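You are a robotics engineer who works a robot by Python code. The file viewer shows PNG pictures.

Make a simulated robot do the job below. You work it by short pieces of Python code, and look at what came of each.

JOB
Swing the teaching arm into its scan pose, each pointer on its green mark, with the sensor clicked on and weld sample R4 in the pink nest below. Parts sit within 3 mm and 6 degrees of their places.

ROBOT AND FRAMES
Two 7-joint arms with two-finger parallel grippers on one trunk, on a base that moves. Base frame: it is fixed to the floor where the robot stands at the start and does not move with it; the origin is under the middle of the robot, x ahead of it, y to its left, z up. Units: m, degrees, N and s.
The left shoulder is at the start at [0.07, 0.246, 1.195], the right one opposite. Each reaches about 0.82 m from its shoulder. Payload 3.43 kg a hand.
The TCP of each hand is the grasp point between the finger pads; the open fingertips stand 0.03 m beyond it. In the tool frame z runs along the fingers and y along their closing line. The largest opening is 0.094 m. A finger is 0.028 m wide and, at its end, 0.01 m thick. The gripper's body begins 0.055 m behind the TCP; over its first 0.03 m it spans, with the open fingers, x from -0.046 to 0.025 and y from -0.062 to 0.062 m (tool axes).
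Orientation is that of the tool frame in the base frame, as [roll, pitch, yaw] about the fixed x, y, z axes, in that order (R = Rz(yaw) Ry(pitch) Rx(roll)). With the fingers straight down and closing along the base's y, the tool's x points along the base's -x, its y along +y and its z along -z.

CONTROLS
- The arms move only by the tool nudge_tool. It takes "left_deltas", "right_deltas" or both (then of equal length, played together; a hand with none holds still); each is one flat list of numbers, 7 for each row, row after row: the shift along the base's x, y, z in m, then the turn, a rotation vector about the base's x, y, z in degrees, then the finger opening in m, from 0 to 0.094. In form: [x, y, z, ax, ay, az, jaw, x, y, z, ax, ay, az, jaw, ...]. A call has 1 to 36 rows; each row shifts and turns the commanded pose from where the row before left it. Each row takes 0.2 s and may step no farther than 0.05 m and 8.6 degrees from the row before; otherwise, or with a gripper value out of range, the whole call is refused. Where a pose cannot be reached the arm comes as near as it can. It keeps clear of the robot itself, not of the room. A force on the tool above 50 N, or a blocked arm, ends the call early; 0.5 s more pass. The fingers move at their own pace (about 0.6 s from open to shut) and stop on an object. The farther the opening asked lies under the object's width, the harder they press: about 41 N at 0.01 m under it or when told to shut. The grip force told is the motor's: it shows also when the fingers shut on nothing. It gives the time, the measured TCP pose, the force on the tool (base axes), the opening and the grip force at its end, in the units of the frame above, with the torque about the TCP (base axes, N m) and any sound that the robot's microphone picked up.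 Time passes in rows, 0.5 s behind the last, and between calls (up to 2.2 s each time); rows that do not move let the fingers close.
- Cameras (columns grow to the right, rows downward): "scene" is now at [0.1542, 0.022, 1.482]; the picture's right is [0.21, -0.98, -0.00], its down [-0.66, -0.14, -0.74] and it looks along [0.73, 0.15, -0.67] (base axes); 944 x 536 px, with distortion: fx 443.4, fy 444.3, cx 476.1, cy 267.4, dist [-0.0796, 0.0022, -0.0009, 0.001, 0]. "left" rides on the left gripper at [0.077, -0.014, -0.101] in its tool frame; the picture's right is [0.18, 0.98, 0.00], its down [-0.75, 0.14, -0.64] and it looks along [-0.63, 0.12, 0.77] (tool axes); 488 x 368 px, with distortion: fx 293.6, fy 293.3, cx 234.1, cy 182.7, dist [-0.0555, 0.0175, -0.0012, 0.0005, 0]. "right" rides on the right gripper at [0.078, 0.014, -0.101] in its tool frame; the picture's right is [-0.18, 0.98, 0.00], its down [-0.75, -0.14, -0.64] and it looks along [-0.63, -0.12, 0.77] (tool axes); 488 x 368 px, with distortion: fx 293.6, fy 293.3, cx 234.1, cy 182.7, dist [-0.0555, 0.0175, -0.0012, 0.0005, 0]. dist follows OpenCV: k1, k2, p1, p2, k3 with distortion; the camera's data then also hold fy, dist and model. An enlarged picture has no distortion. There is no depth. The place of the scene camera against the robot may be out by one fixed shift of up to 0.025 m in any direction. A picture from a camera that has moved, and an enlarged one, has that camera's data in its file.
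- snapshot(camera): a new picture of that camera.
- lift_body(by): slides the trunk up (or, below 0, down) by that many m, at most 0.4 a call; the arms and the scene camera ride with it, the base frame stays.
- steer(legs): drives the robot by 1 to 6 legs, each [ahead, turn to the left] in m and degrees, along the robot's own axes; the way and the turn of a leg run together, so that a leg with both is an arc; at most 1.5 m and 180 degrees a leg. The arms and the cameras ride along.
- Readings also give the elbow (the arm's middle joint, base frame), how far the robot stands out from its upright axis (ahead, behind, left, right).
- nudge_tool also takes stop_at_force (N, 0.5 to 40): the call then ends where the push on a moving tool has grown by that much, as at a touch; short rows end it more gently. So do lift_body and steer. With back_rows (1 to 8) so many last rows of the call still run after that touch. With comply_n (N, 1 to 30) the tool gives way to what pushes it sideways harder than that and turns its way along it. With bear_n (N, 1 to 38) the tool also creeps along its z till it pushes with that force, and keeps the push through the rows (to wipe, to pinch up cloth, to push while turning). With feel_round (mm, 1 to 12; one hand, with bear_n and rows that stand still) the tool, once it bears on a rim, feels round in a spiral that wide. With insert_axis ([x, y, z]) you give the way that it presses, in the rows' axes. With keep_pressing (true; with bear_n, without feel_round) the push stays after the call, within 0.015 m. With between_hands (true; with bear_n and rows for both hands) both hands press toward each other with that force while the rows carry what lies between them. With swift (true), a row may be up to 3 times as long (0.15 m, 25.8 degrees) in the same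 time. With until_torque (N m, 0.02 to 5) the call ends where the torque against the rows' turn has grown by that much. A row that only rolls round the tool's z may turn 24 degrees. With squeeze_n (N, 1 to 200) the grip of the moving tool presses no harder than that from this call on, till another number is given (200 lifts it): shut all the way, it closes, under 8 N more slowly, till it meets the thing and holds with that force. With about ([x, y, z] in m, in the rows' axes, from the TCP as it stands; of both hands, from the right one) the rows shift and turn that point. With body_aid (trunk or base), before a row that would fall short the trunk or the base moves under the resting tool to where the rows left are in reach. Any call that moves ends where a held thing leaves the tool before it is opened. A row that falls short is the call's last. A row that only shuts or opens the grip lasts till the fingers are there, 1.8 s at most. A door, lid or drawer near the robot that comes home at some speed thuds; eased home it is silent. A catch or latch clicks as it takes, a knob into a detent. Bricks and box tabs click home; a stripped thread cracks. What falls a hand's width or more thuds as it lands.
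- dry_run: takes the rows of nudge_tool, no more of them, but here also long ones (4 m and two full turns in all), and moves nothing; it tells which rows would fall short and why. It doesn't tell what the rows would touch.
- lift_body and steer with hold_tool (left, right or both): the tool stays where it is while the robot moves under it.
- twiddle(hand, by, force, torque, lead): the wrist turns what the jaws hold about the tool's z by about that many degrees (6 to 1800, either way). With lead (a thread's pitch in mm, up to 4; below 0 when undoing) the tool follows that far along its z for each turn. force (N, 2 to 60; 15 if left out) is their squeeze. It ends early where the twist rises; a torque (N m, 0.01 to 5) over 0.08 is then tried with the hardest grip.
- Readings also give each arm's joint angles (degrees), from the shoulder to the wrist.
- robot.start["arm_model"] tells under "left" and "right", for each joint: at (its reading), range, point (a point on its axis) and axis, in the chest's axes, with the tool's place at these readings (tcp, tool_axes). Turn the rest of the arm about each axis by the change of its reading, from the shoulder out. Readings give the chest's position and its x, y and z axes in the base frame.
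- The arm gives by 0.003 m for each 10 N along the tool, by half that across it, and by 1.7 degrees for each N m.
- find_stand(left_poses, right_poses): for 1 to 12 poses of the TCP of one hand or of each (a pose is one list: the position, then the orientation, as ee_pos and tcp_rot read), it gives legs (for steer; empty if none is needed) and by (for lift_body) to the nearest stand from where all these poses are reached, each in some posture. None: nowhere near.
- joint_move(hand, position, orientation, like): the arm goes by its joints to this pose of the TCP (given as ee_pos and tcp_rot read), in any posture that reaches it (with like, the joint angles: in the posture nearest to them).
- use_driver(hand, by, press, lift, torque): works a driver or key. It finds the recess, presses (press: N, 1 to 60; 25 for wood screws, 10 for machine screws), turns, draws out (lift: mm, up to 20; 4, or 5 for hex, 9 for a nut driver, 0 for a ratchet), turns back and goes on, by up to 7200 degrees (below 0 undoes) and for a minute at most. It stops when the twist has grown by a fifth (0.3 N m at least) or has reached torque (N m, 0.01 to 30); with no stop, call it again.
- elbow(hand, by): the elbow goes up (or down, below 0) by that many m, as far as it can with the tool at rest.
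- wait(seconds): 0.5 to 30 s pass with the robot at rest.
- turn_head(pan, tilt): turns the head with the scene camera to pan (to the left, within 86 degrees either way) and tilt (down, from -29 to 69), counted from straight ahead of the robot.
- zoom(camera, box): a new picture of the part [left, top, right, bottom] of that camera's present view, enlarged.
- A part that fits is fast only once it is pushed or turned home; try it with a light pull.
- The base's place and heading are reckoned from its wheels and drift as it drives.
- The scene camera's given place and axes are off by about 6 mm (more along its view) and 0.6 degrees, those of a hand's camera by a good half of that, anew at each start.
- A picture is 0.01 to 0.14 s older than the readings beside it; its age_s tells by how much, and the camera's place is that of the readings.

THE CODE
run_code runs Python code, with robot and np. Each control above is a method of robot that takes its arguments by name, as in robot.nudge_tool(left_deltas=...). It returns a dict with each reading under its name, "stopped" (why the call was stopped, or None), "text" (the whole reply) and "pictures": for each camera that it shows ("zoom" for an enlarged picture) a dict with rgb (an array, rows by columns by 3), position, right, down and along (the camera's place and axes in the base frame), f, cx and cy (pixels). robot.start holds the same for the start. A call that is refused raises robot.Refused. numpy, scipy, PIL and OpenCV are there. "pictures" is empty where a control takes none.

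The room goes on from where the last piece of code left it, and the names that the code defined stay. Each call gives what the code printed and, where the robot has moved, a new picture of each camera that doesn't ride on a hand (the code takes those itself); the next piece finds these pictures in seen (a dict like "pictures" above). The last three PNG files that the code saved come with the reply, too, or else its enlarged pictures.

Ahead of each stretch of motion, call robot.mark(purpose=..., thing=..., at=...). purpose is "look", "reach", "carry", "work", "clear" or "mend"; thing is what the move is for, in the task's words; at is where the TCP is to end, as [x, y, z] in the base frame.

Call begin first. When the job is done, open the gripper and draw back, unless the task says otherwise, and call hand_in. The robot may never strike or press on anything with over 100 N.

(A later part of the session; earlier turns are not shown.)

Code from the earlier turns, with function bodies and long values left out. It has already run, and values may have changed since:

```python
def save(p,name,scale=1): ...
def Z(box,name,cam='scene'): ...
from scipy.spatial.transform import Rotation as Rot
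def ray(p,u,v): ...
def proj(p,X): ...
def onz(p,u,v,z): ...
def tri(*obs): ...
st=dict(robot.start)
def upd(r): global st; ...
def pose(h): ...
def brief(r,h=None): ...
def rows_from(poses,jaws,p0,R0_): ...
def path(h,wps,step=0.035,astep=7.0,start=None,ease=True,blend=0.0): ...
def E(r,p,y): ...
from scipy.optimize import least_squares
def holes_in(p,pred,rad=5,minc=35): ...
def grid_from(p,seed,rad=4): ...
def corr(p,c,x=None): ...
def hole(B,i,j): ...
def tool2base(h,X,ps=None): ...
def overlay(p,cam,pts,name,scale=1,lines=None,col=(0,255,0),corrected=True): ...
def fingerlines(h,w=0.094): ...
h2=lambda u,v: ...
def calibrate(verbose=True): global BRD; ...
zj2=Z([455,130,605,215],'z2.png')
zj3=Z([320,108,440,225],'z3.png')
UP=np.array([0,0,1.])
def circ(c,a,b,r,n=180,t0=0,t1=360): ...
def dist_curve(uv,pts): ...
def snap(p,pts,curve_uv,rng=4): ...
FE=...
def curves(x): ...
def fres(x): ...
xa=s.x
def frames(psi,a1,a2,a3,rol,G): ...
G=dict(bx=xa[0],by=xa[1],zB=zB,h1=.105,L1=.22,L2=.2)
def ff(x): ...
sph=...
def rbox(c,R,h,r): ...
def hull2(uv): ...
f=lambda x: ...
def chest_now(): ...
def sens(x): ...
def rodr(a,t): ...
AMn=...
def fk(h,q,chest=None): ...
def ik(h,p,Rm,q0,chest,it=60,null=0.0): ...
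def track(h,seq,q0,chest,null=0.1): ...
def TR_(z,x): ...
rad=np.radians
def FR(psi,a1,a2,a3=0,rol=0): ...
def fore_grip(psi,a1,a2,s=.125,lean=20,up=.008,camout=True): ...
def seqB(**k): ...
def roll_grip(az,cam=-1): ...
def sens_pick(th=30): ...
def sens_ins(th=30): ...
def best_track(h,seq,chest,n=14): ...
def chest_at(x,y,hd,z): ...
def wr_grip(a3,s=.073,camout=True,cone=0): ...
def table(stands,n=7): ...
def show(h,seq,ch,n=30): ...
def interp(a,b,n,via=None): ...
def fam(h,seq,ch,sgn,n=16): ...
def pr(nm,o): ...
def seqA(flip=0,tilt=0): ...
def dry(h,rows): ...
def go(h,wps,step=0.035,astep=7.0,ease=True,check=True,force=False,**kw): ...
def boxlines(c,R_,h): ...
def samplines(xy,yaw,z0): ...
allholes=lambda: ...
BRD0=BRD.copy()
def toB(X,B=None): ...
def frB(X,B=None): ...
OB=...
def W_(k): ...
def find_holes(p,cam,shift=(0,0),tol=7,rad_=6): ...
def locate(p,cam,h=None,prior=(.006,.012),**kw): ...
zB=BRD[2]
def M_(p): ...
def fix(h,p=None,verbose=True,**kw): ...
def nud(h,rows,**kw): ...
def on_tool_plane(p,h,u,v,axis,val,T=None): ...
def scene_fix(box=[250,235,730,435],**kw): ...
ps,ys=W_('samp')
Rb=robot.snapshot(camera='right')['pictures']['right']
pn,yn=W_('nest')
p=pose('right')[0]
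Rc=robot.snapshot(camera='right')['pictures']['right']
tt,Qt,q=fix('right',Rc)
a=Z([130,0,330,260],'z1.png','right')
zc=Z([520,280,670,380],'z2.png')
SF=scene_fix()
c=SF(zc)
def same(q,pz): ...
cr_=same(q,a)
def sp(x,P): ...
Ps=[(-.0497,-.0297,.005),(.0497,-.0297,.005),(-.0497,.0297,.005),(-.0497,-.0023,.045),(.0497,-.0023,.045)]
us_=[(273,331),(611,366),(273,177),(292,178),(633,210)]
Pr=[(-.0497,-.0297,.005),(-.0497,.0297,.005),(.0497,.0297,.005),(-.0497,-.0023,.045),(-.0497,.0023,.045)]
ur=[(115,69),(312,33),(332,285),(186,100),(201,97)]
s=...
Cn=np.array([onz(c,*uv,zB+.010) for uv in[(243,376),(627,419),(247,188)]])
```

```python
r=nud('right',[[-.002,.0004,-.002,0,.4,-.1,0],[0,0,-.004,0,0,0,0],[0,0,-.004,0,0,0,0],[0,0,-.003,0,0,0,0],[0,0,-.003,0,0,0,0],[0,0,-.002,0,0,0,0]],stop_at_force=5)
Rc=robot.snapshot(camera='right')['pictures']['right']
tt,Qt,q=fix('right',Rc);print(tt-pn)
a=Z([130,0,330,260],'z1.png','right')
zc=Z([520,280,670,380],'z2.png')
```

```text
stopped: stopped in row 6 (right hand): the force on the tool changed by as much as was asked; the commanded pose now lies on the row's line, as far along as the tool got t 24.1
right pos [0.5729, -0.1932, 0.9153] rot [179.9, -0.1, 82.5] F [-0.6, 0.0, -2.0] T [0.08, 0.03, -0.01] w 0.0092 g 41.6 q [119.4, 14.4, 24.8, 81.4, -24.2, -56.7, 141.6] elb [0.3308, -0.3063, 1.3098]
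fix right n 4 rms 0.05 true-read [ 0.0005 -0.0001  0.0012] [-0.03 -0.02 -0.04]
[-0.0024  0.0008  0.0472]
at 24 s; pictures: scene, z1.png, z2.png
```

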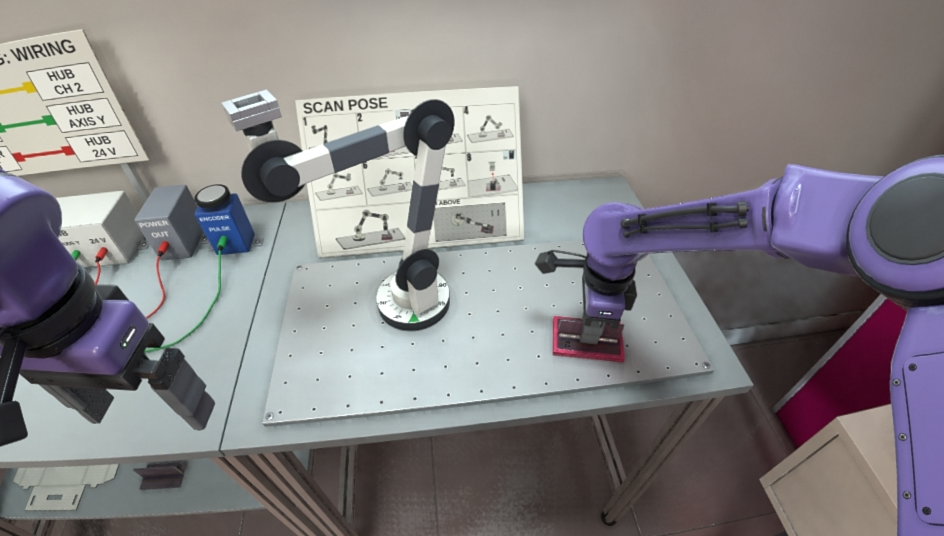

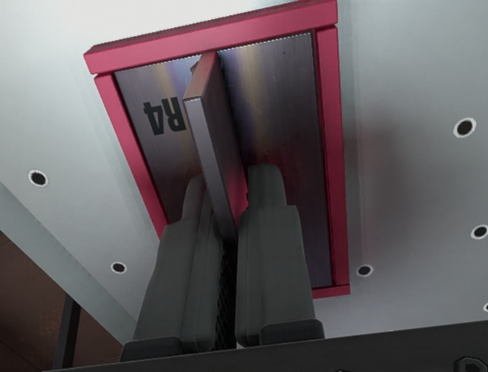

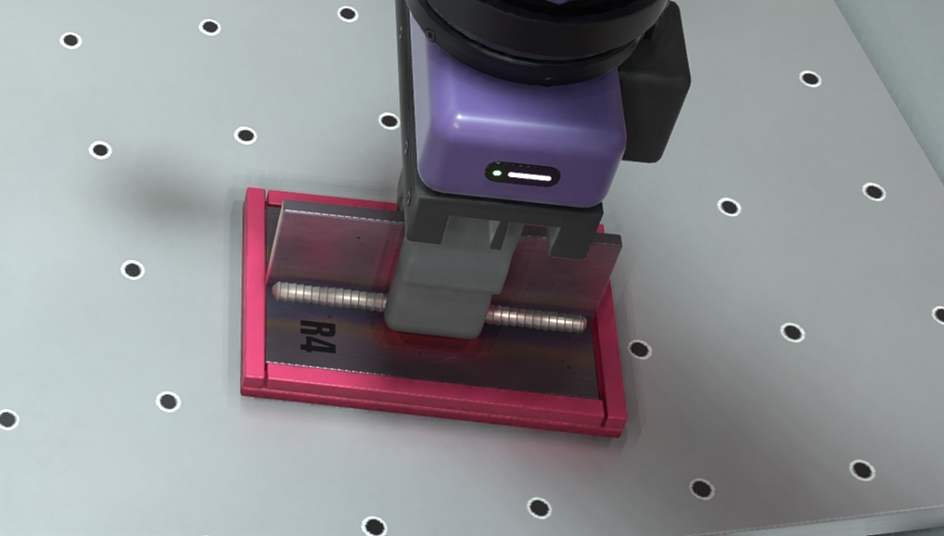

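```python
from scipy.spatial import cKDTree
def boxpts(lo,hi,d=.008):
    ax=[np.linspace(a,b,max(2,int(np.ceil((b-a)/d))+1)) for a,b in zip(lo,hi)]
    P=np.array(np.meshgrid(*ax)).reshape(3,-1).T
    m=np.zeros(len(P),bool)
    for k in range(3): m|=(P[:,k]==ax[k][0])|(P[:,k]==ax[k][-1])
    return P[m]
def cylpts(c,ax,r,h0,h1,d=.006):
    ax=np.array(ax,float);a=np.cross(ax,[.3,.5,.8]);a/=np.linalg.norm(a);b=np.cross(ax,a);out=[]
    for h in np.linspace(h0,h1,max(2,int((h1-h0)/d)+1)): out.append(circ(np.array(c)+ax*h,a,b,r,int(6.3*r/d)+4))
    for h in(h0,h1):
        for rr in np.arange(d,r,d): out.append(circ(np.array(c)+ax*h,a,b,rr,int(6.3*rr/d)+4))
    return np.concatenate(out)
def handpts(h,w,fingers=True):
    sg=-1 if h=='left' else 1
    al=np.array([-.63,-.12*sg,.77]);rt=np.array([-.18*sg,.98,0]);dn=np.cross(al,rt)
    cam=np.array([.078,.014*sg,-.101])+boxpts([-.018,-.018,-.03],[.018,.018,.003])@np.stack([rt,dn,al])
    P=[boxpts([-.046,-.062,-.122],[.026,.062,-.055]),cylpts([0,0,0],[0,0,1],.045,-.16,-.12,.01),cam,boxpts([.03,-.012+.008*sg,-.15],[.098,.012+.008*sg,-.118])]
    if fingers:
        for s in(-1,1):
            P+=[boxpts([-.014,w/2,0],[.014,w/2+.012,.03],.005)*[1,s,1],boxpts([-.014,w/2-.003,-.055],[.014,w/2+.02,0],.005)*[1,s,1]]
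    return np.concatenate(P)
def sphpts(c,r): return c+sph[::2]*r
def armpts(h,q,ch,w=.05,fingers=True):
    t,Rt,P,A=fk(h,q,ch);out=[handpts(h,w,fingers)@Rt.T+t,sphpts(P[5],.06)]
    for a,b,r in[(P[1],P[3],.07),(P[3],P[5],.055)]:
        for u in np.linspace(0,1,8): out.append(sphpts(a+(b-a)*u,r))
    out.append(sphpts(P[3],.08))
    return np.concatenate(out)
def setG():
    b=W_('base')[0];G.update(bx=b[0],by=b[1],zB=b[2])
setG()
def teachpts(psi,a1,a2,a3,rol):
    F=FR(psi,a1,a2,a3,rol);n=F['n'];B=np.array([G['bx'],G['by'],G['zB']]);out=[cylpts(B,UP,.064,0,.022),cylpts(B,UP,.036,0,.055)]
    bx=lambda o,d,p,l0,l1,lat,hw=.016,ht=.012:o+boxpts([l0,-hw,lat-ht],[l1,hw,lat+ht],.005)@np.stack([d,p,n])
    out+=[bx(B,UP,F['e'],.02,.105,-.042,.022),bx(F['S'],F['d1'],F['p1'],0,.22,-.014),bx(F['El'],F['d2'],F['p2'],0,.2,.0145),bx(F['W'],F['d3'],F['p3'],0,.062,.043,.016,.016)]
    for k,P in enumerate([F['S'],F['El'],F['W']]):
        o=-.0534+k*.028;out+=[cylpts(P,n,.021,o,o+.06),cylpts(P,n,.04,o+.0215,o+.0245)]
    out.append(F['W']+n*G['lat3']+boxpts([.062,-.026,-.0185],[.0834,.026,.0185],.004)@np.stack([F['d3'],F['fl'],np.cross(F['d3'],F['fl'])]))
    return np.concatenate(out)
def roompts():
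    out=[frB(boxpts([-.015,-.675,-.014],[.325,.025,0],.01)),frB(boxpts([-.046,-.735,-.035],[.56,.6,-.013],.012))]
    pn,yn=W_('nest');out.append(pn+E(0,0,yn).apply(np.r_[boxpts([-.057,-.037,0],[.057,.037,.01],.005),boxpts([-.05,-.003,0],[.05,.003,.049],.004)]))
    sheet=boxpts([0,-.44,0],[.005,0,.31],.015);sheet[:,0]+=sheet[:,2]*.3;out.append(frB(sheet+[.335,-.01,-.013]))
    return np.concatenate(out)
def senspts(): 
    p,y=W_('sens');return p+E(0,0,y).apply(np.r_[boxpts([-.021,-.043,.01],[.021,.043,.054],.004),boxpts([-.031,-.035,0],[.031,.035,.01],.005)])
def mind(A,tree): 
    d,i=tree.query(A);k=d.argmin();return round(float(d[k]),3),A[k].round(3)
print(toB([[.489,-.451,.857],[.385,.357,.857],[.782,.307,.857],[.838,-.11,.857]]))
ch=chest_now();p=robot.snapshot(camera='scene')['pictures']['scene']
overlay(SF(p),'scene',np.r_[handpts('right',.009)[::3]@pose('right')[1].as_matrix().T+pose('right')[0],teachpts(127.5,105,0,90,90)[::12]],'z1.png',2,corrected=False)
def drive_poses(legs,x=0,y=0,th=0,n=10):
    out=[(x,y,th)]
    for a,t in legs:
        for k in range(n):
            x+=a/n*np.cos(rad(th+t/n/2));y+=a/n*np.sin(rad(th+t/n/2));th+=t/n;out.append((x,y,th))
    return out
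LEGS=[[.04,-68],[.125,0],[.04,68]];print(drive_poses(LEGS)[-1])
Ttree=cKDTree(teachpts(127.5,105,0,90,90))
for hp in[(.38,.26,1.22),(.40,.22,1.25),(.36,.2,1.25),(.42,.28,1.26)]:
    tgt=(np.array(hp),fore_grip(127.5,105,0,lean=10,camout=False)[1])
    Q,err,m=track('left',interp(pose('left'),tgt,16),st['left_joint angles'],ch,0.03)
    print(hp,round(err,4),Q[-1].round(),fk('left',Q[-1],ch)[2][3],min([mind(armpts('left',Q[-1],chest_at(x,y,t,1.255)),Ttree) for x,y,t in drive_poses(LEGS)],key=lambda a:a[0]))
```

```text
[[-0.0498 -0.7302 -0.0123]
 [-0.0463  0.0844 -0.0123]
 [ 0.3406 -0.0175 -0.0123]
 [ 0.3411 -0.4382 -0.0123]]
(np.float64(0.10936101550034451), np.float64(-0.1580785009708223), 1.7763568394002505e-15)
(0.38, 0.26, 1.22) 0.0 [145.  58.  65. 113.  68. 143. -56.] [0.1815 0.4768 1.3304] (0.08, array([0.526, 0.249, 1.335]))
(0.4, 0.22, 1.25) 0.0 [145.  47.  66. 105.  74. 141. -55.] [0.2038 0.4398 1.3637] (0.12, array([0.499, 0.212, 1.356]))
(0.36, 0.2, 1.25) 0.0 [146.  49.  70. 112.  78. 141. -47.] [0.1972 0.4452 1.3625] (0.117, array([0.498, 0.22 , 1.355]))
(0.42, 0.28, 1.26) 0.0 [148.  51.  60. 100.  64. 148. -70.] [0.1878 0.4558 1.3564] (0.079, array([0.548, 0.16 , 1.294]))
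at 24 s; pictures: z1.png
```

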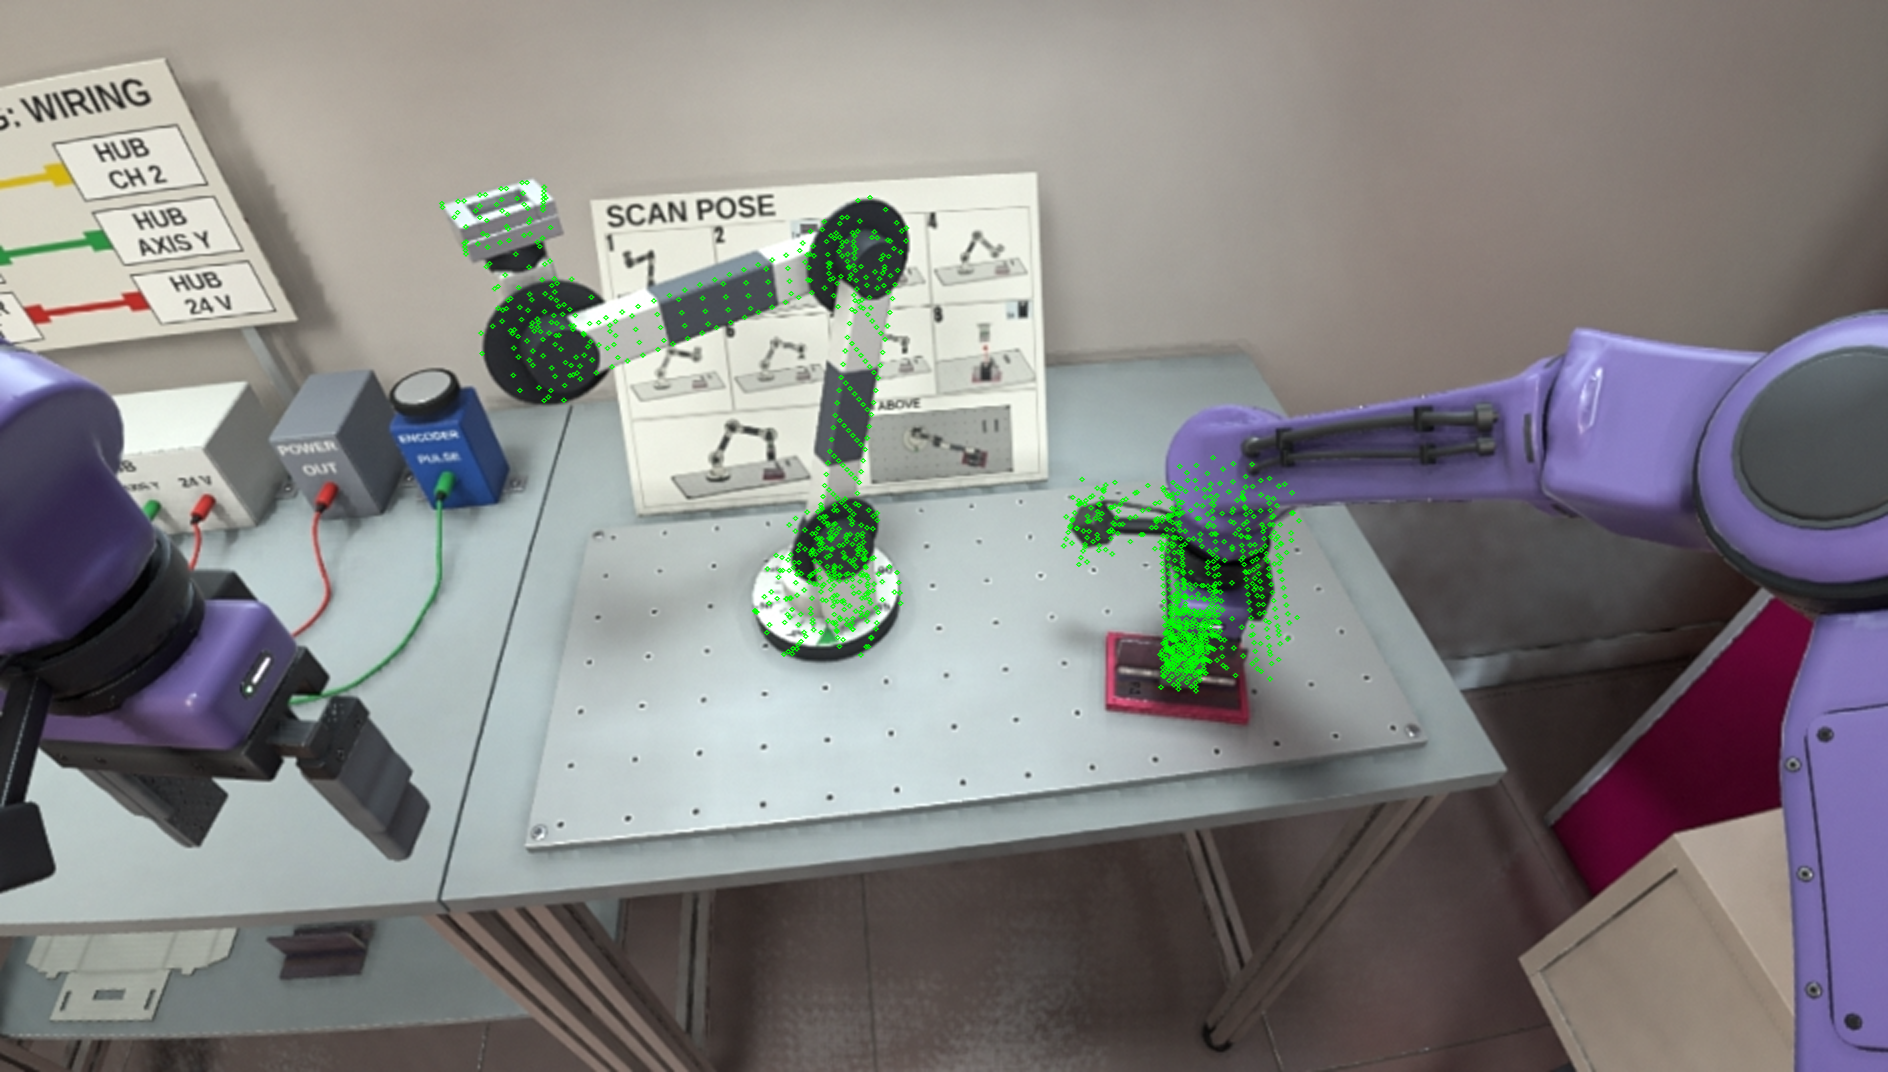

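```python
def pad(rows,n,front=False):
    r=np.reshape(rows,(-1,7));z=np.zeros((n-len(r),7));z[:,6]=r[0 if front else -1,6]
    return [float(x) for x in (np.r_[z,r] if front else np.r_[r,z]).ravel()]
def go2(lrows,rrows,force=False,**kw):
    n=max(len(lrows),len(rrows))//7;l,r_=pad(lrows,n),pad(rrows,n)
    t=robot.dry_run(left_deltas=l,right_deltas=r_)['text']
    if 'short' in t and not force: print('NOT RUN',t);return
    r=upd(robot.nudge_tool(left_deltas=l,right_deltas=r_,**kw));brief(r);return r
p,Q=pose('right')
rr=[0,0,0,0,0,0,.035]+path('right',[(p+[0,0,.05],Q,.045),([.52,-.24,1.01],E(180,0,92),.06),([.39,-.35,1.05],E(180,0,120),.07)],start=(p,Q,.035),step=.03)
Lq=fore_grip(127.5,105,0,lean=10,camout=False)[1]
lr=path('left',[([.40,.22,1.235],Lq,.06)])
print(len(rr)/7,len(lr)/7)
robot.mark(purpose='clear',thing='weld sample R4',at=[.39,-.35,1.05])
r=go2(lr,rr)
```

```text
13.0 20.0
stopped: None t 29.3
left pos [0.4003, 0.2208, 1.2376] rot [179.8, 9.9, -52.6] F [-1.3, -0.4, -0.9] T [0.02, 0.02, 0.0] w 0.0598 g 0.2 q [143.7, 48.3, 65.8, 106.6, 75.1, 138.2, -51.8] elb [0.2083, 0.4451, 1.3599]
right pos [0.3893, -0.3498, 1.0477] rot [-179.9, 0.1, 120.3] F [-0.1, 0.2, 0.0] T [0.01, 0.01, 0.0] w 0.0701 g 0.0 q [169.1, 81.2, 15.5, 126.1, -46.3, -107.5, 131.9] elb [0.1076, -0.5297, 1.2406]
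at 29 s; pictures: scene
```

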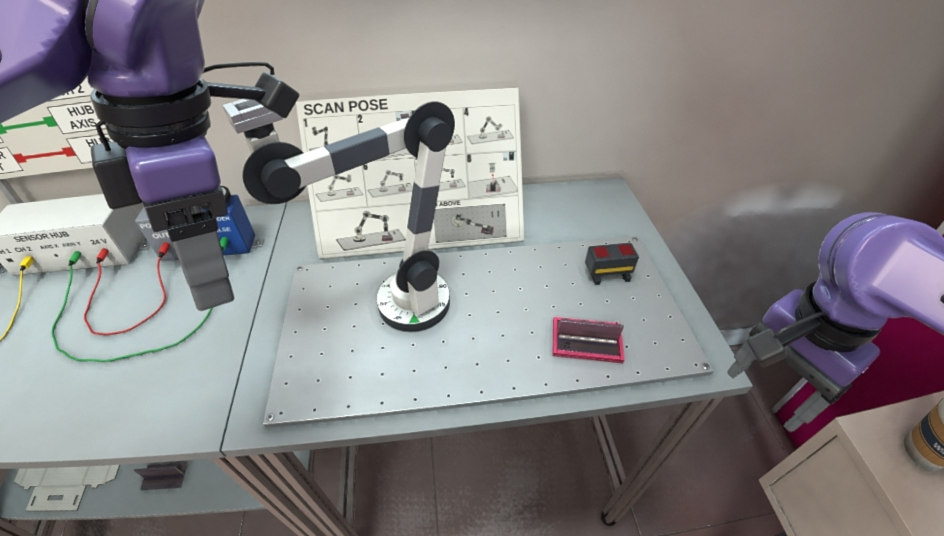

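```python
SF=scene_fix();zc=Z([530,295,650,380],'z1.png');c=SF(zc)
pn,yn=W_('nest');overlay(c,'scene',None,'z2.png',1,samplines(pn[:2],yn,zB+.004),corrected=False)
cups=np.concatenate([cylpts([.369,-.714,.825],UP,.05,0,.14,.02),cylpts([.236,-.767,.825],UP,.05,0,.14,.02),cylpts([.39,-.973,.825],UP,.04,0,.26,.02)])
Ct=cKDTree(cups);Rt_=cKDTree(roompts())
for h in('left','right'):
    for nm,T in[('teach',Ttree),('cups',Ct),('room',Rt_)]:
        print(h,nm,min([mind(armpts(h,st[h+'_joint angles'],chest_at(x,y,t,1.25)),T) for x,y,t in drive_poses(LEGS)],key=lambda a:a[0]))
print(st['trunk travel left (down, up)'],st['chest position'],st['stands out'])
```

```text
scene fix n 74 rms 0.07 [ 0.0012 -0.0016  0.0021] [-0.   -0.01 -0.  ]
left teach (0.109, array([0.503, 0.214, 1.345]))
left cups (0.373, array([ 0.46 , -0.452,  1.26 ]))
left room (0.338, array([ 0.35 , -0.105,  1.182]))
right teach (0.408, array([ 0.43 , -0.295,  1.187]))
right cups (0.111, array([ 0.319, -0.655,  1.072]))
right room (0.217, array([ 0.524, -0.476,  1.072]))
[-0.773, 0.067] [0.0004, 0.0001, 1.1968] [0.496, 0.272, 0.52, 0.604]
at 29 s; pictures: z1.png, z2.png
```

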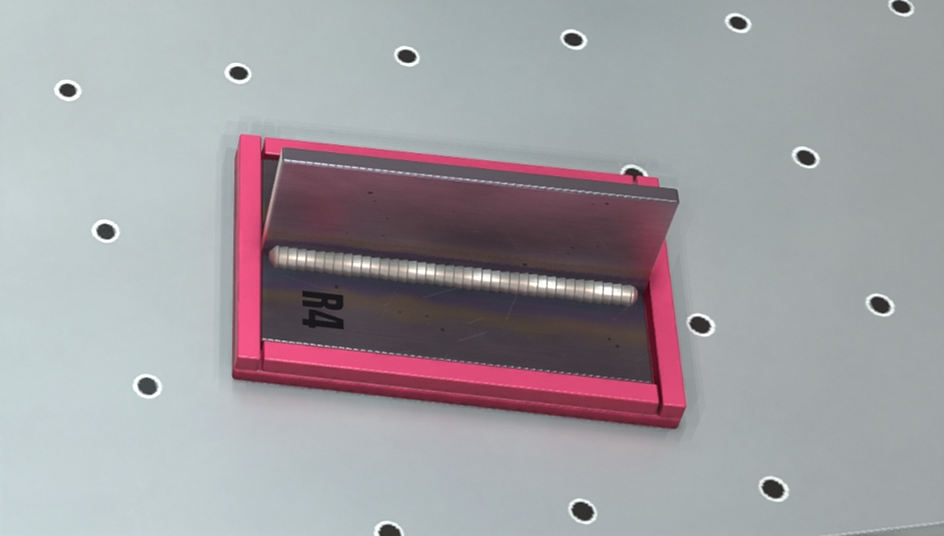

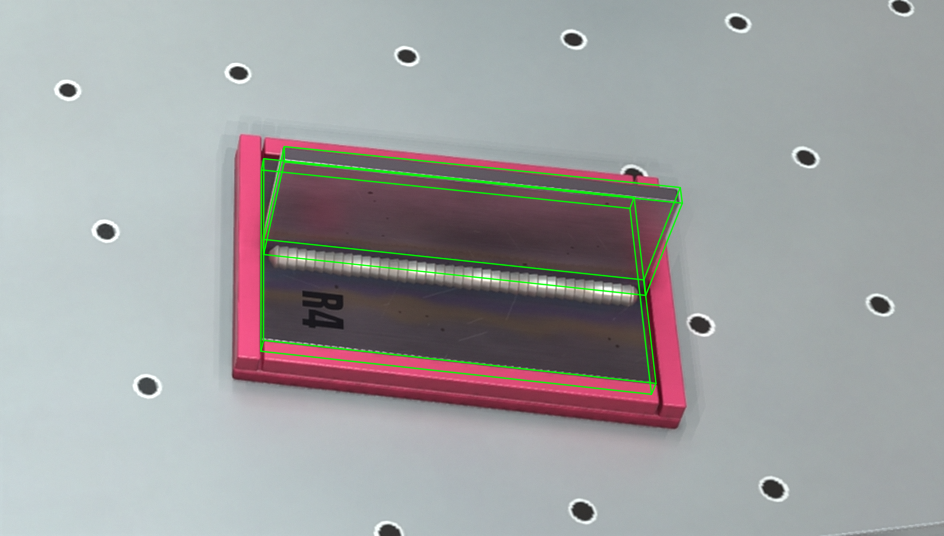

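```python
robot.mark(purpose='reach',thing='teaching arm forearm',at=[.51,.06,1.29])
r=upd(robot.lift_body(by=.05));print(r['stopped'])
r=upd(robot.steer(legs=LEGS));print(r['text'])
```

```text
None
clock: 38.2
left_ee_pos: [0.5128, 0.0561, 1.2873]
left_tcp_rot: [179.7, 9.8, -53.0]
left_contact_force: [-0.2, 0.3, 0.3]
left_ft_torque: [0.02, -0.01, 0.0]
left_width: 0.0598
left_grasp_force: 0.1
left_joint angles: [143.7, 48.2, 66.2, 106.2, 74.5, 139.1, -52.5]
left_elbow: [0.3197, 0.2802, 1.4058]
right_ee_pos: [0.4997, -0.5137, 1.0979]
right_tcp_rot: [-179.9, 0.2, 120.1]
right_contact_force: [-0.4, -0.8, -1.3]
right_ft_torque: [0.01, 0.0, -0.01]
right_width: 0.0701
right_grasp_force: 0.0
right_joint angles: [169.7, 81.1, 15.5, 126.1, -45.5, -108.0, 132.2]
right_elbow: [0.2152, -0.6945, 1.2903]
trunk travel left (down, up): [-0.823, 0.017]
robot x, y, heading: [0.1114, -0.1626, -0.3]
stands out: [0.496, 0.272, 0.52, 0.603]
chest position: [0.1121, -0.1614, 1.2427]
chest axes: [[1.0, -0.0058, -0.0002], [0.0058, 1.0, -0.0002], [0.0002, 0.0002, 1.0]]
head pan, tilt: [0.0, 46.0]
at 38 s; pictures: scene
```

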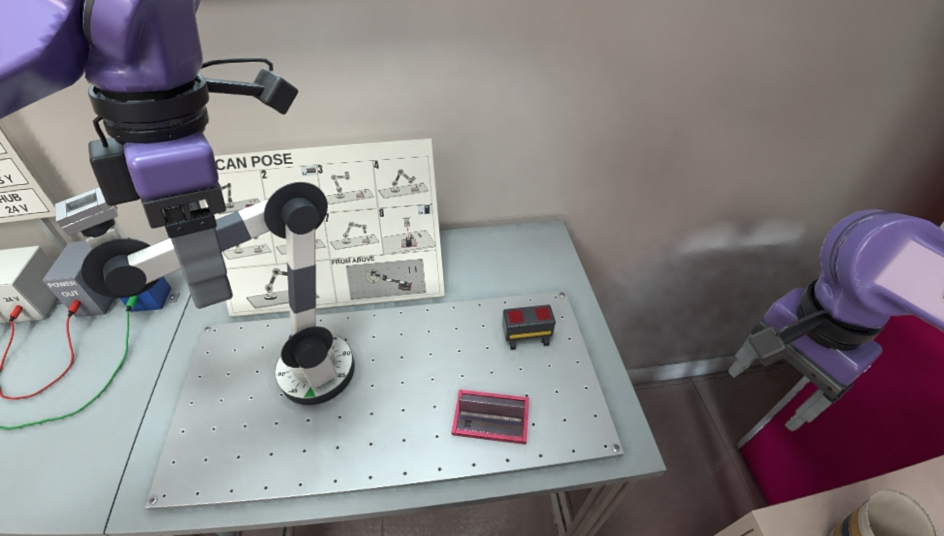

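```python
xS=np.array([.0012,-.0016,.0021,0,0,0])
pz=robot.zoom(camera='scene',box=[135,275,640,520])['pictures']['zoom']
def search(p,cam,rg=24,stp=8):
    best={}
    for du in range(-rg,rg+1,stp):
        for dv in range(-rg,rg+1,stp):
            h=find_holes(p,cam,(du,dv),tol=7)
            if len(h)>len(best): best=h
    return best
def board_from(q,h,free_z=False):
    uv=np.array(list(h.values()))
    mk=lambda x:np.array([x[0],x[1],x[3] if free_z else BRD[2],x[2],.05])
    s=least_squares(lambda x:(proj(q,np.array([hole(mk(x),*k) for k in h]))-uv).ravel(),[BRD[0],BRD[1],BRD[3],BRD[2]],x_scale=.01,loss='soft_l1')
    return mk(s.x),np.sqrt(np.mean(s.fun**2))
BRD1=BRD.copy();print('old',BRD1,frB([.19,-.35,0]))
h=search(pz,'scene');B,e=board_from(corr(corr(pz,'scene'),'scene',xS),h);print('scene',len(h),B,e,frB([.19,-.35,0],B))
BRD=B
Lp=robot.snapshot(camera='left')['pictures']['left'];Rp=robot.snapshot(camera='right')['pictures']['right']
for c_,p in(('left',Lp),('right',Rp)):
    h=search(p,c_,6,3)
    if len(h)>2:
        B2,e=board_from(corr(p,c_),h);print(c_,len(h),B2,e,frB([.19,-.35,0],B2))
setG()
overlay(Lp,'left',np.r_[allholes(),teachpts(127.5+np.degrees(BRD[3]-BRD1[3]),105,0,90,90)[::10]],'z1.png',2)
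a=Z([200,135,460,320],'z2.png');a=Z([30,170,230,310],'z3.png')
```

```text
old [0.4421 0.2794 0.8693 0.1323 0.05  ] [ 0.6766 -0.0425  0.8693]
scene 79 [0.4422 0.275  0.8693 0.1296 0.05  ] 0.06799959809484854 [ 0.6759 -0.0475  0.8693]
left 9 [0.4394 0.2783 0.8693 0.1314 0.05  ] 0.06350092202689063 [ 0.6736 -0.0438  0.8693]
at 38 s; pictures: z1.png, z2.png, z3.png
```

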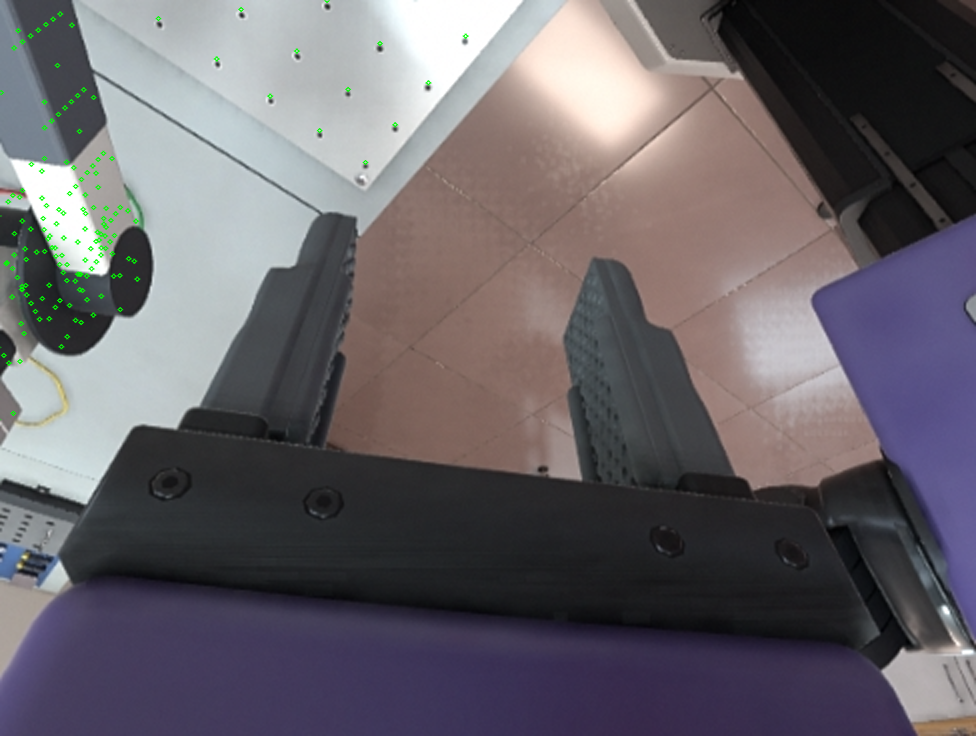

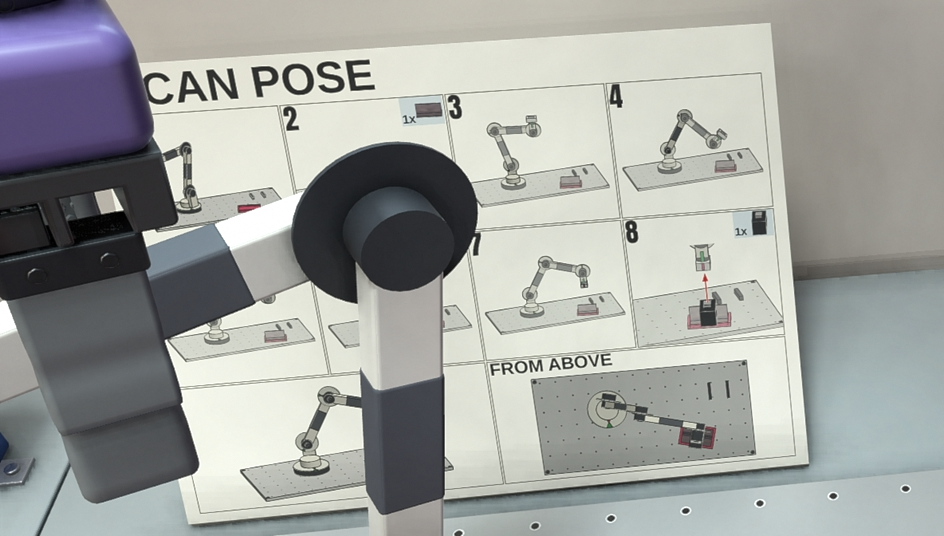

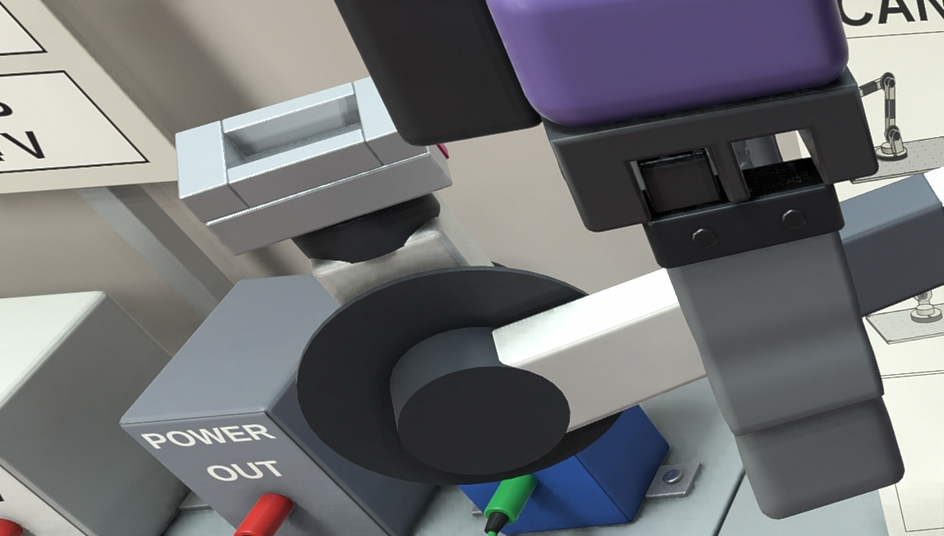

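```python
SF=scene_fix([135,275,640,520])
k1=robot.zoom(camera='scene',box=[240,315,400,410])['pictures']['zoom'];k2=robot.zoom(camera='scene',box=[220,170,380,260])['pictures']['zoom'];k3=robot.zoom(camera='scene',box=[40,180,200,305])['pictures']['zoom']
def inB(q,B):
    """camera in board coordinates"""
    o=dict(q);Ri=E(0,0,np.degrees(B[3])).inv();o['position']=toB(q['position'],B)
    for k in('right','down','along'): o[k]=Ri.apply(q[k])
    return o
def curvesB(x):
    bx,by,hd,rb,psi,h1,L1_,a1,L2_,a2,rh,rd,o1,do,od,rs,os_=x
    e=np.array([np.cos(psi),np.sin(psi),0]);n=np.array([np.sin(psi),-np.cos(psi),0])
    B=np.array([bx,by,0]);S=B+UP*h1;El=S+L1_*(np.cos(a1)*e+np.sin(a1)*UP);W=El+L2_*(np.cos(a2)*e+np.sin(a2)*UP)
    C={'base':circ(B+UP*hd,np.array([1.,0,0]),np.array([0,1.,0]),rb)}
    for k,(nm,P) in enumerate([('sh',S),('el',El),('wr',W)]):
        C[nm+'_hub']=circ(P+n*(o1+k*do+(os_ if k==0 else 0)),e,UP,rs if k==0 else rh);C[nm+'_dial']=circ(P+n*(o1+k*do+od),e,UP,rd)
    return C
xb=np.r_[OB['base'][0][:2],xa[2:4],xa[4]-BRD0[3],xa[5:],.022,0]
CAL0=np.array([0.0089,0.0061,-0.0073,*rad([0.8118,0.0146,-0.2038])])
V1={k:(inB(corr(p,'scene',CAL0),BRD0),pts) for k,(p,pts) in FE.items()}
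q1,q2,q3=[inB(SF(k),BRD) for k in(k1,k2,k3)]
C=curvesB(xb)
for q_,nm in[(q1,'z1.png'),(q2,'z2.png'),(q3,'z3.png')]: overlay(q_,'scene',None,nm,1,list(C.values()),corrected=False)
```

```text
scene fix n 79 rms 0.06 [ 0.0014 -0.0017  0.0023] [-0.01 -0.02  0.01]
at 38 s; pictures: z1.png, z2.png, z3.png
```

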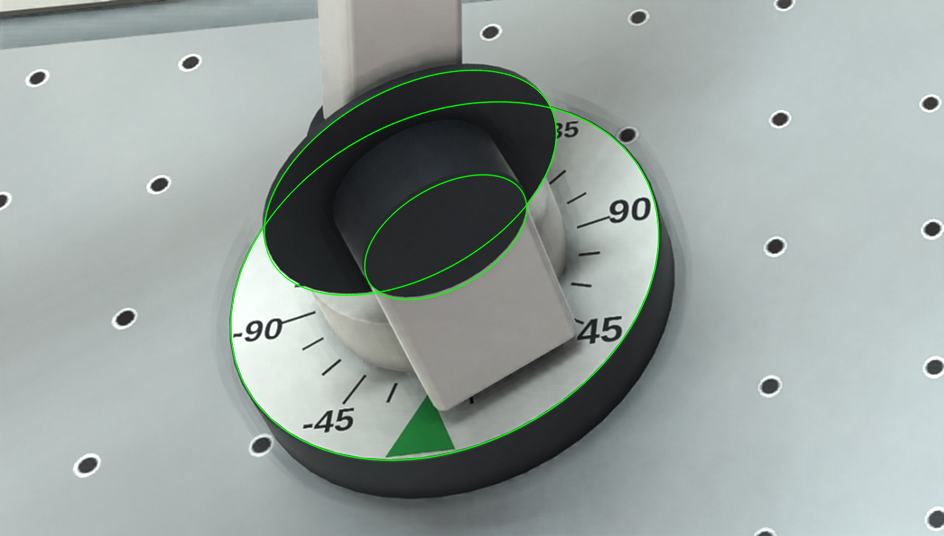

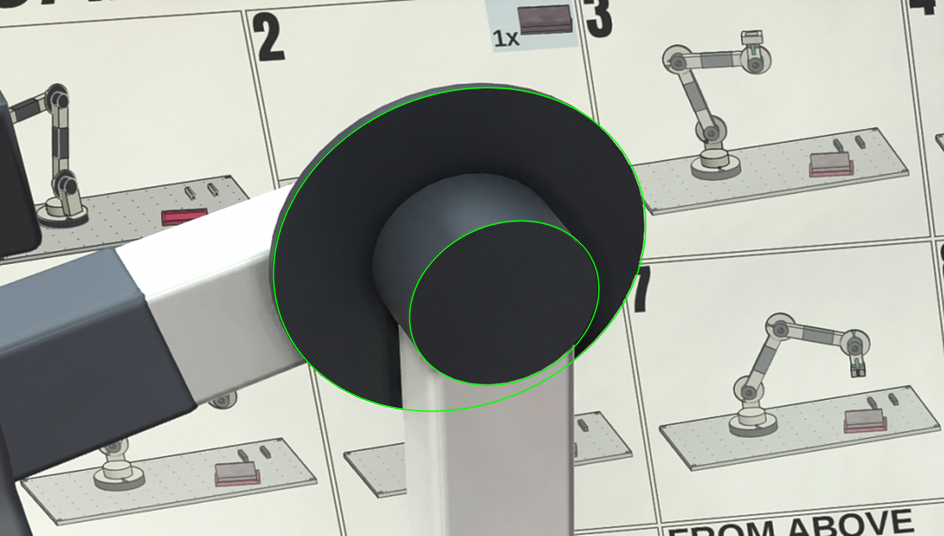

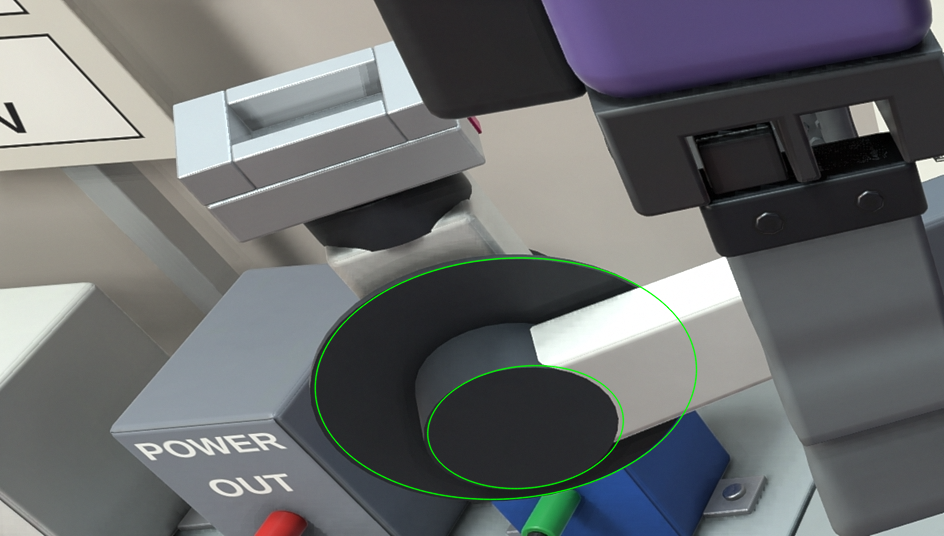

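```python
def pick_on(q,C,pts,rng=3):
    uv=proj(q,C);P=np.array([uv[np.linalg.norm(uv-p,axis=1).argmin()] for p in pts]);return snap(q,P,uv,rng)
V2={'base':(q1,[(231,320),(250,390),(320,448),(520,438),(620,350),(659,240),(620,140)]),'sh_hub':(q1,[(400,297),(450,290),(500,255),(430,185),(490,175)]),
'sh_dial':(q1,[(275,260),(310,288),(350,294),(552,160)]),'el_hub':(q2,[(440,368),(490,384),(540,372),(598,290),(520,221),(460,237)]),'el_dial':(q2,[(320,375),(380,406),(610,320),(640,260),(644,210)]),
'wr_hub':(q3,[(430,440),(470,480),(560,483),(600,385),(500,368),(618,430)]),'wr_dial':(q3,[(350,450),(420,490),(500,499),(600,480),(660,440)])}
V2={k:(q,pick_on(q,C[k],np.array(pts,float),4)) for k,(q,pts) in V2.items()}
def fres2(x):
    C=curvesB(x);r=[]
    for V in(V1,V2):
        for k,(q,pts) in V.items(): r+=dist_curve(proj(q,C[k]),np.array(pts,float))
    return np.array(r)
s=least_squares(fres2,xb,x_scale=.01,loss='soft_l1');xb=s.x;sd=np.sqrt(np.diag(np.linalg.inv(s.jac.T@s.jac)))
for nm,v,d in zip('bx,by,hd,rb,psi,h1,L1,a1,L2,a2,rh,rd,o1,do,od,rs,os'.split(','),xb,sd): print(nm,round(v,4),round(d,4),round(np.degrees(v),2) if nm in('psi','a1','a2') else '')
print(np.round(s.fun,1))
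GB=dict(bx=xb[0],by=xb[1],zB=0,h1=xb[5],L1=xb[6],L2=xb[8]);F=frames(xb[4],xb[7],xb[9],np.pi/2,0,GB)
v2=inB(corr(zj2,'scene',CAL0),BRD0);v3=inB(corr(zj3,'scene',CAL0),BRD0)
loc=lambda X,O:np.array([(X-O)@F['e'],(X-O)@F['n'],(X-O)[2]]).round(4)
for a_,b_ in[((170,188),(115,247)),((211,235),(147,297)),((209,358),(197,406))]:
    X,e=tri((v2,*a_),(q2,*b_));print('sleeve',loc(X,F['El']),e)
for a_,b_ in[((302,69),(173,104)),((335,124),(178,177)),((350,198),(244,241)),((542,160),(485,162)),((343,63),(223,92)),((367,104),(231,146)),((486,82),(384,96)),((459,43),(373,46))]:
    X,e=tri((v3,*a_),(q3,*b_));print('flange',loc(X,F['W']),e)
```

```text
bx 0.1898 0.0004 
by -0.2053 0.0001 
hd 0.0217 0.0005 
rb 0.0631 0.0001 
psi 2.0955 0.0018 120.06
h1 0.1045 0.0004 
L1 0.2198 0.0003 
a1 1.8348 0.0011 105.13
L2 0.2002 0.0002 
a2 -0.0009 0.0014 -0.05
rh 0.02 0.0001 
rd 0.04 0.0001 
o1 -0.0531 0.0004 
do 0.0266 0.0003 
od 0.0213 0.0002 
rs 0.0224 0.0001 
os 0.0008 0.0003 
[ 0.6 -0.3 -0.4 -0.3  0.5  0.3  0.3  0.1  0.1  0.1  0.2 -0.6  0.3 -0.3
 -0.7 -0.3  0.1 -0.2 -2.3  0.7  0.5 -0.3 -0.5  0.5 -0.1 -0.4 -0.5 -0.1
 -0.2  0.4  0.2 -0.1 -3.7  0.4  0.5 -0.5 -0.5 -0.1  0.8 -0.4 -0.3 -0.1
 -0.  -0.3 -1.9  0.1 -0.  -0.1 -0.4  0.3  0.   0.8  0.  -0.2 -0.6 -0.6
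 -0.9 -0.3  0.2  0.5  0.4  0.4  0.5  0.4  0.8  0.3  0.1  0.   0.5  0.3
 -0.2 -0.7 -0.1 -0.1  0.4  0.3  0.5 -0.3  0.3  0.   0.3  0.1 -0.   0.3
  0.3 -0.5 -0.3  0.3  0.5]
sleeve [0.0612 0.0206 0.015 ] [0.0, 0.0]
sleeve [0.0608 0.0019 0.0133] [0.0003, 0.0003]
sleeve [ 0.0614  0.0004 -0.0152] [0.0003, 0.0003]
flange [0.0256 0.0621 0.0812] [0.0001, 0.0001]
flange [0.0255 0.026  0.0811] [0.0003, 0.0003]
flange [0.0251 0.0279 0.0601] [0.0, 0.0]
flange [-0.0258  0.0267  0.0608] [0.0001, 0.0001]
flange [0.0153 0.0594 0.0819] [0.0001, 0.0001]
flange [0.0154 0.0341 0.0809] [0.0, 0.0]
flange [-0.0158  0.035   0.0809] [0.0003, 0.0003]
flange [-0.016   0.0605  0.0817] [0.0003, 0.0003]
at 38 s; pictures: none, as the robot has not moved
```

```python
OB['base']=(np.array([xb[0],xb[1],0]),0);setG();G.update(h1=.1046,lat1=-.0155,lat2=.011,lat3=.044,lf=.0815)
def teachpts(psi,a1,a2,a3,rol,parts=None):
    F=FR(psi,a1,a2,a3,rol);n=F['n'];B=np.array([G['bx'],G['by'],G['zB']]);D={}
    bx=lambda o,d,p,l0,l1,lat,hw=.015,ht=.011:o+boxpts([l0,-hw,lat-ht],[l1,hw,lat+ht],.004)@np.stack([d,p,n])
    D['base']=np.r_[cylpts(B,UP,.064,0,.022),cylpts(B,UP,.036,0,.055),bx(B,UP,F['e'],.02,.105,-.042,.022)]
    D['upper']=bx(F['S'],F['d1'],F['p1'],0,.22,G['lat1']);D['fore']=bx(F['El'],F['d2'],F['p2'],0,.2,G['lat2']);D['wlink']=bx(F['W'],F['d3'],F['p3'],0,.06,G['lat3'],.016,.016)
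    for k,(P,nm) in enumerate([(F['S'],'sh'),(F['El'],'el'),(F['W'],'wr')]):
        o=-.0531+k*.0266;D[nm]=np.r_[cylpts(P,n,.021,o,o+(.066 if k==2 else .055),.004),cylpts(P,n,.04,o+.0213,o+.0245,.004)]
    D['flange']=F['W']+n*G['lat3']+boxpts([.06,-.026,-.0185],[.0815,.026,.0185],.004)@np.stack([F['d3'],F['fl'],np.cross(F['d3'],F['fl'])])
    return np.concatenate([v for k,v in D.items() if parts is None or k not in parts])
yb=np.degrees(BRD[3]);PS0=yb+120.06;PS1=yb+255
GR=dict(s=.12,lean=10,up=0.0,camout=False)
gp,gq=fore_grip(PS0,105.1,0,**GR);print(gp,gq.as_euler('xyz',degrees=True))
zt=gq.apply([0,0,1.])
def sim(h,rows,tree=None,q0=None,start=None,null=.03,fingers=True,ch=None,every=1):
    ch=ch or chest_now();p,Q=start or pose(h);q=np.array(q0 if q0 is not None else st[h+'_joint angles'],float);rg=AMn[h]['rg'];out=[]
    for i,r in enumerate(np.reshape(rows,(-1,7))):
        p=p+r[:3];Q=Rot.from_rotvec(rad(r[3:6]))*Q;q,e=ik(h,p,Q.as_matrix(),q,ch,25,null)
        T=tree(i) if callable(tree) else tree
        if i%every==0 or i==len(rows)//7-1: print(i,p.round(3),'err',round(e,3),q.round().astype(int),'m',round(np.minimum(q-rg[:,0],rg[:,1]-q).min()),mind(armpts(h,q,ch,r[6],fingers),T) if T else '')
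    return q,(p,Q)
T0=cKDTree(teachpts(PS0,105.1,0,90,90,['fore']))
wps=[(gp-zt*.085+[-.03,-.03,0],gq,.055),(gp-zt*.06,gq,.055),(gp,gq,.05)]
rows=path('left',wps,step=.03);q,ps_=sim('left',rows,T0);print(dry('left',rows))
angs=[(p,105.1,0) for p in np.linspace(PS0,PS1,21)[1:]]+[(PS1,105-d,-d) for d in np.linspace(0,45,8)[1:]]+[(PS1,60,a) for a in np.linspace(-45,-15,6)[1:]]
rowsB=rows_from([fore_grip(*a,**GR) for a in angs],[.022]*len(angs),gp,gq)
sim('left',rowsB,lambda i:cKDTree(teachpts(*angs[i],angs[i][2]+90,90,['fore'])),q,ps_,every=3);
```

```text
[0.6275 0.1524 1.1863] [180.      10.     -52.5142]
0 [0.525 0.063 1.285] err 0.0 [143  48  65 104  74 139 -54] m 25 (0.114, array([0.556, 0.104, 1.287]))
1 [0.548 0.077 1.281] err 0.0 [142  47  63 100  72 138 -58] m 26 (0.092, array([0.579, 0.117, 1.283]))
2 [0.571 0.09  1.277] err 0.0 [141  46  61  96  71 136 -61] m 28 (0.075, array([0.601, 0.131, 1.279]))
3 [0.595 0.104 1.272] err 0.0 [139  44  59  90  70 135 -65] m 29 (0.062, array([0.615, 0.143, 1.245]))
4 [0.614 0.12  1.263] err 0.0 [138  43  58  86  70 134 -67] m 30 (0.053, array([0.634, 0.159, 1.236]))
5 [0.629 0.138 1.25 ] err 0.0 [136  44  57  84  69 132 -69] m 32 (0.042, array([0.639, 0.17 , 1.223]))
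6 [0.632 0.147 1.227] err 0.0 [133  46  57  85  69 129 -67] m 35 (0.032, array([0.642, 0.178, 1.2  ]))
7 [0.629 0.151 1.2  ] err 0.0 [131  49  57  89  68 125 -64] m 39 (0.021, array([0.62 , 0.188, 1.262]))
8 [0.628 0.152 1.186] err 0.0 [130  50  58  90  68 123 -62] m 40 (0.018, array([0.618, 0.19 , 1.248]))
every row is in reach
0 [0.621 0.149 1.186] err 0.0 [129  50  58  91  68 124 -55] m 40 (0.018, array([0.607, 0.185, 1.248]))
3 [0.605 0.133 1.186] err 0.0 [128  52  62  94  70 126 -34] m 38 (0.018, array([0.58 , 0.162, 1.248]))
6 [0.596 0.113 1.186] err 0.0 [125  53  66  96  72 126 -10] m 38 (0.018, array([0.561, 0.131, 1.248]))
9 [0.594 0.09  1.186] err 0.0 [122  53  71  96  74 124  14] m 40 (0.018, array([0.555, 0.096, 1.248]))
12 [0.599 0.069 1.186] err 0.0 [118  52  75  96  76 121  38] m 43 (0.018, array([0.561, 0.061, 1.248]))
15 [0.612 0.051 1.186] err 0.0 [115  51  79  95  77 117  62] m 47 (0.018, array([0.579, 0.03 , 1.248]))
18 [0.631 0.038 1.186] err 0.0 [113  49  81  93  77 113  84] m 51 (0.018, array([0.607, 0.007, 1.248]))
21 [ 0.632 -0.01   1.167] err 0.0 [114  37  78  93  69 115  99] m 49 (0.018, array([ 0.61 , -0.057,  1.22 ]))
24 [ 0.624 -0.068  1.12 ] err 0.0 [114  18  69  89  61 120 106] m 41 (0.018, array([ 0.6  , -0.128,  1.154]))
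27 [ 0.619 -0.104  1.089] err 0.0 [112   7  66  83  59 122 109] m 30 (0.018, array([ 0.595, -0.168,  1.115]))
30 [ 0.617 -0.123  1.121] err 0.0 [109  17  78  86  64 116 111] m 40 (0.018, array([ 0.594, -0.176,  1.167]))
31 [ 0.616 -0.126  1.133] err 0.0 [107  20  82  87  66 114 112] m 43 (0.018, array([ 0.594, -0.175,  1.184]))
at 38 s; pictures: scene
```

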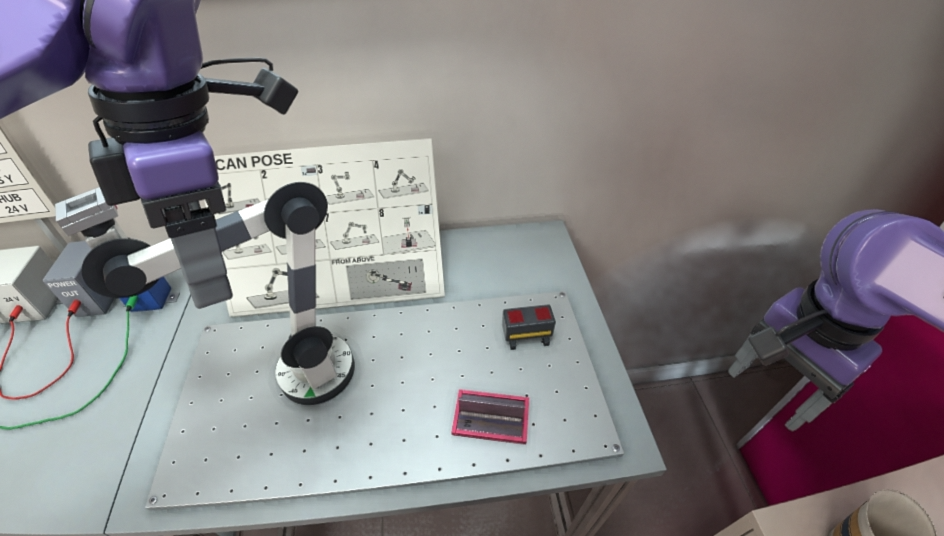

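```python
robot.mark(purpose='reach',thing='teaching arm forearm',at=list(gp))
r=go('left',[(gp-zt*.085+[-.03,-.03,0],gq,.055),(gp-zt*.052,gq,.055)],step=.03)
def teachlines(psi,a1,a2,a3,rol):
    F=FR(psi,a1,a2,a3,rol);n=F['n'];L=[]
    for k,P in enumerate([F['S'],F['El'],F['W']]):
        L.append(circ(P+n*(-.0531+k*.0266+.0243),F['e'],UP,.04,60))
    for o,d,p,l0,l1,lat in[(F['S'],F['d1'],F['p1'],.07,.15,G['lat1']),(F['El'],F['d2'],F['p2'],.061,.139,G['lat2'])]:
        L+=boxlines(o+d*(l0+l1)/2+n*lat,Rot.from_matrix(np.stack([d,p,np.cross(d,p)],1)),[(l1-l0)/2,.015,.011])
    L+=boxlines(F['W']+n*G['lat3']+F['d3']*.0708,Rot.from_matrix(np.stack([F['d3'],F['fl'],np.cross(F['d3'],F['fl'])],1)),[.0108,.026,.0183])
    return L
Lp=robot.snapshot(camera='left')['pictures']['left']
overlay(Lp,'left',allholes(),'z1.png',2,teachlines(PS0,105.1,0,90,90))
print(fix('left',Lp)[0],gp-zt*.052)
```

```text
stopped: None t 40.2
left pos [0.634, 0.1438, 1.2386] rot [179.9, 10.1, -52.5] F [0.2, -0.3, -0.3] T [-0.01, -0.04, 0.03] w 0.0552 g 0.0 q [134.5, 44.2, 56.2, 83.2, 69.3, 129.9, -69.0] elb [0.3576, 0.2675, 1.3873]
fix left n 5 rms 0.07 true-read [ 0.0031 -0.0029 -0.0007] [-0.07 -0.05 -0.07]
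[0.6371 0.1409 1.2379] [0.633  0.1453 1.2375]
at 40 s; pictures: scene, z1.png
```

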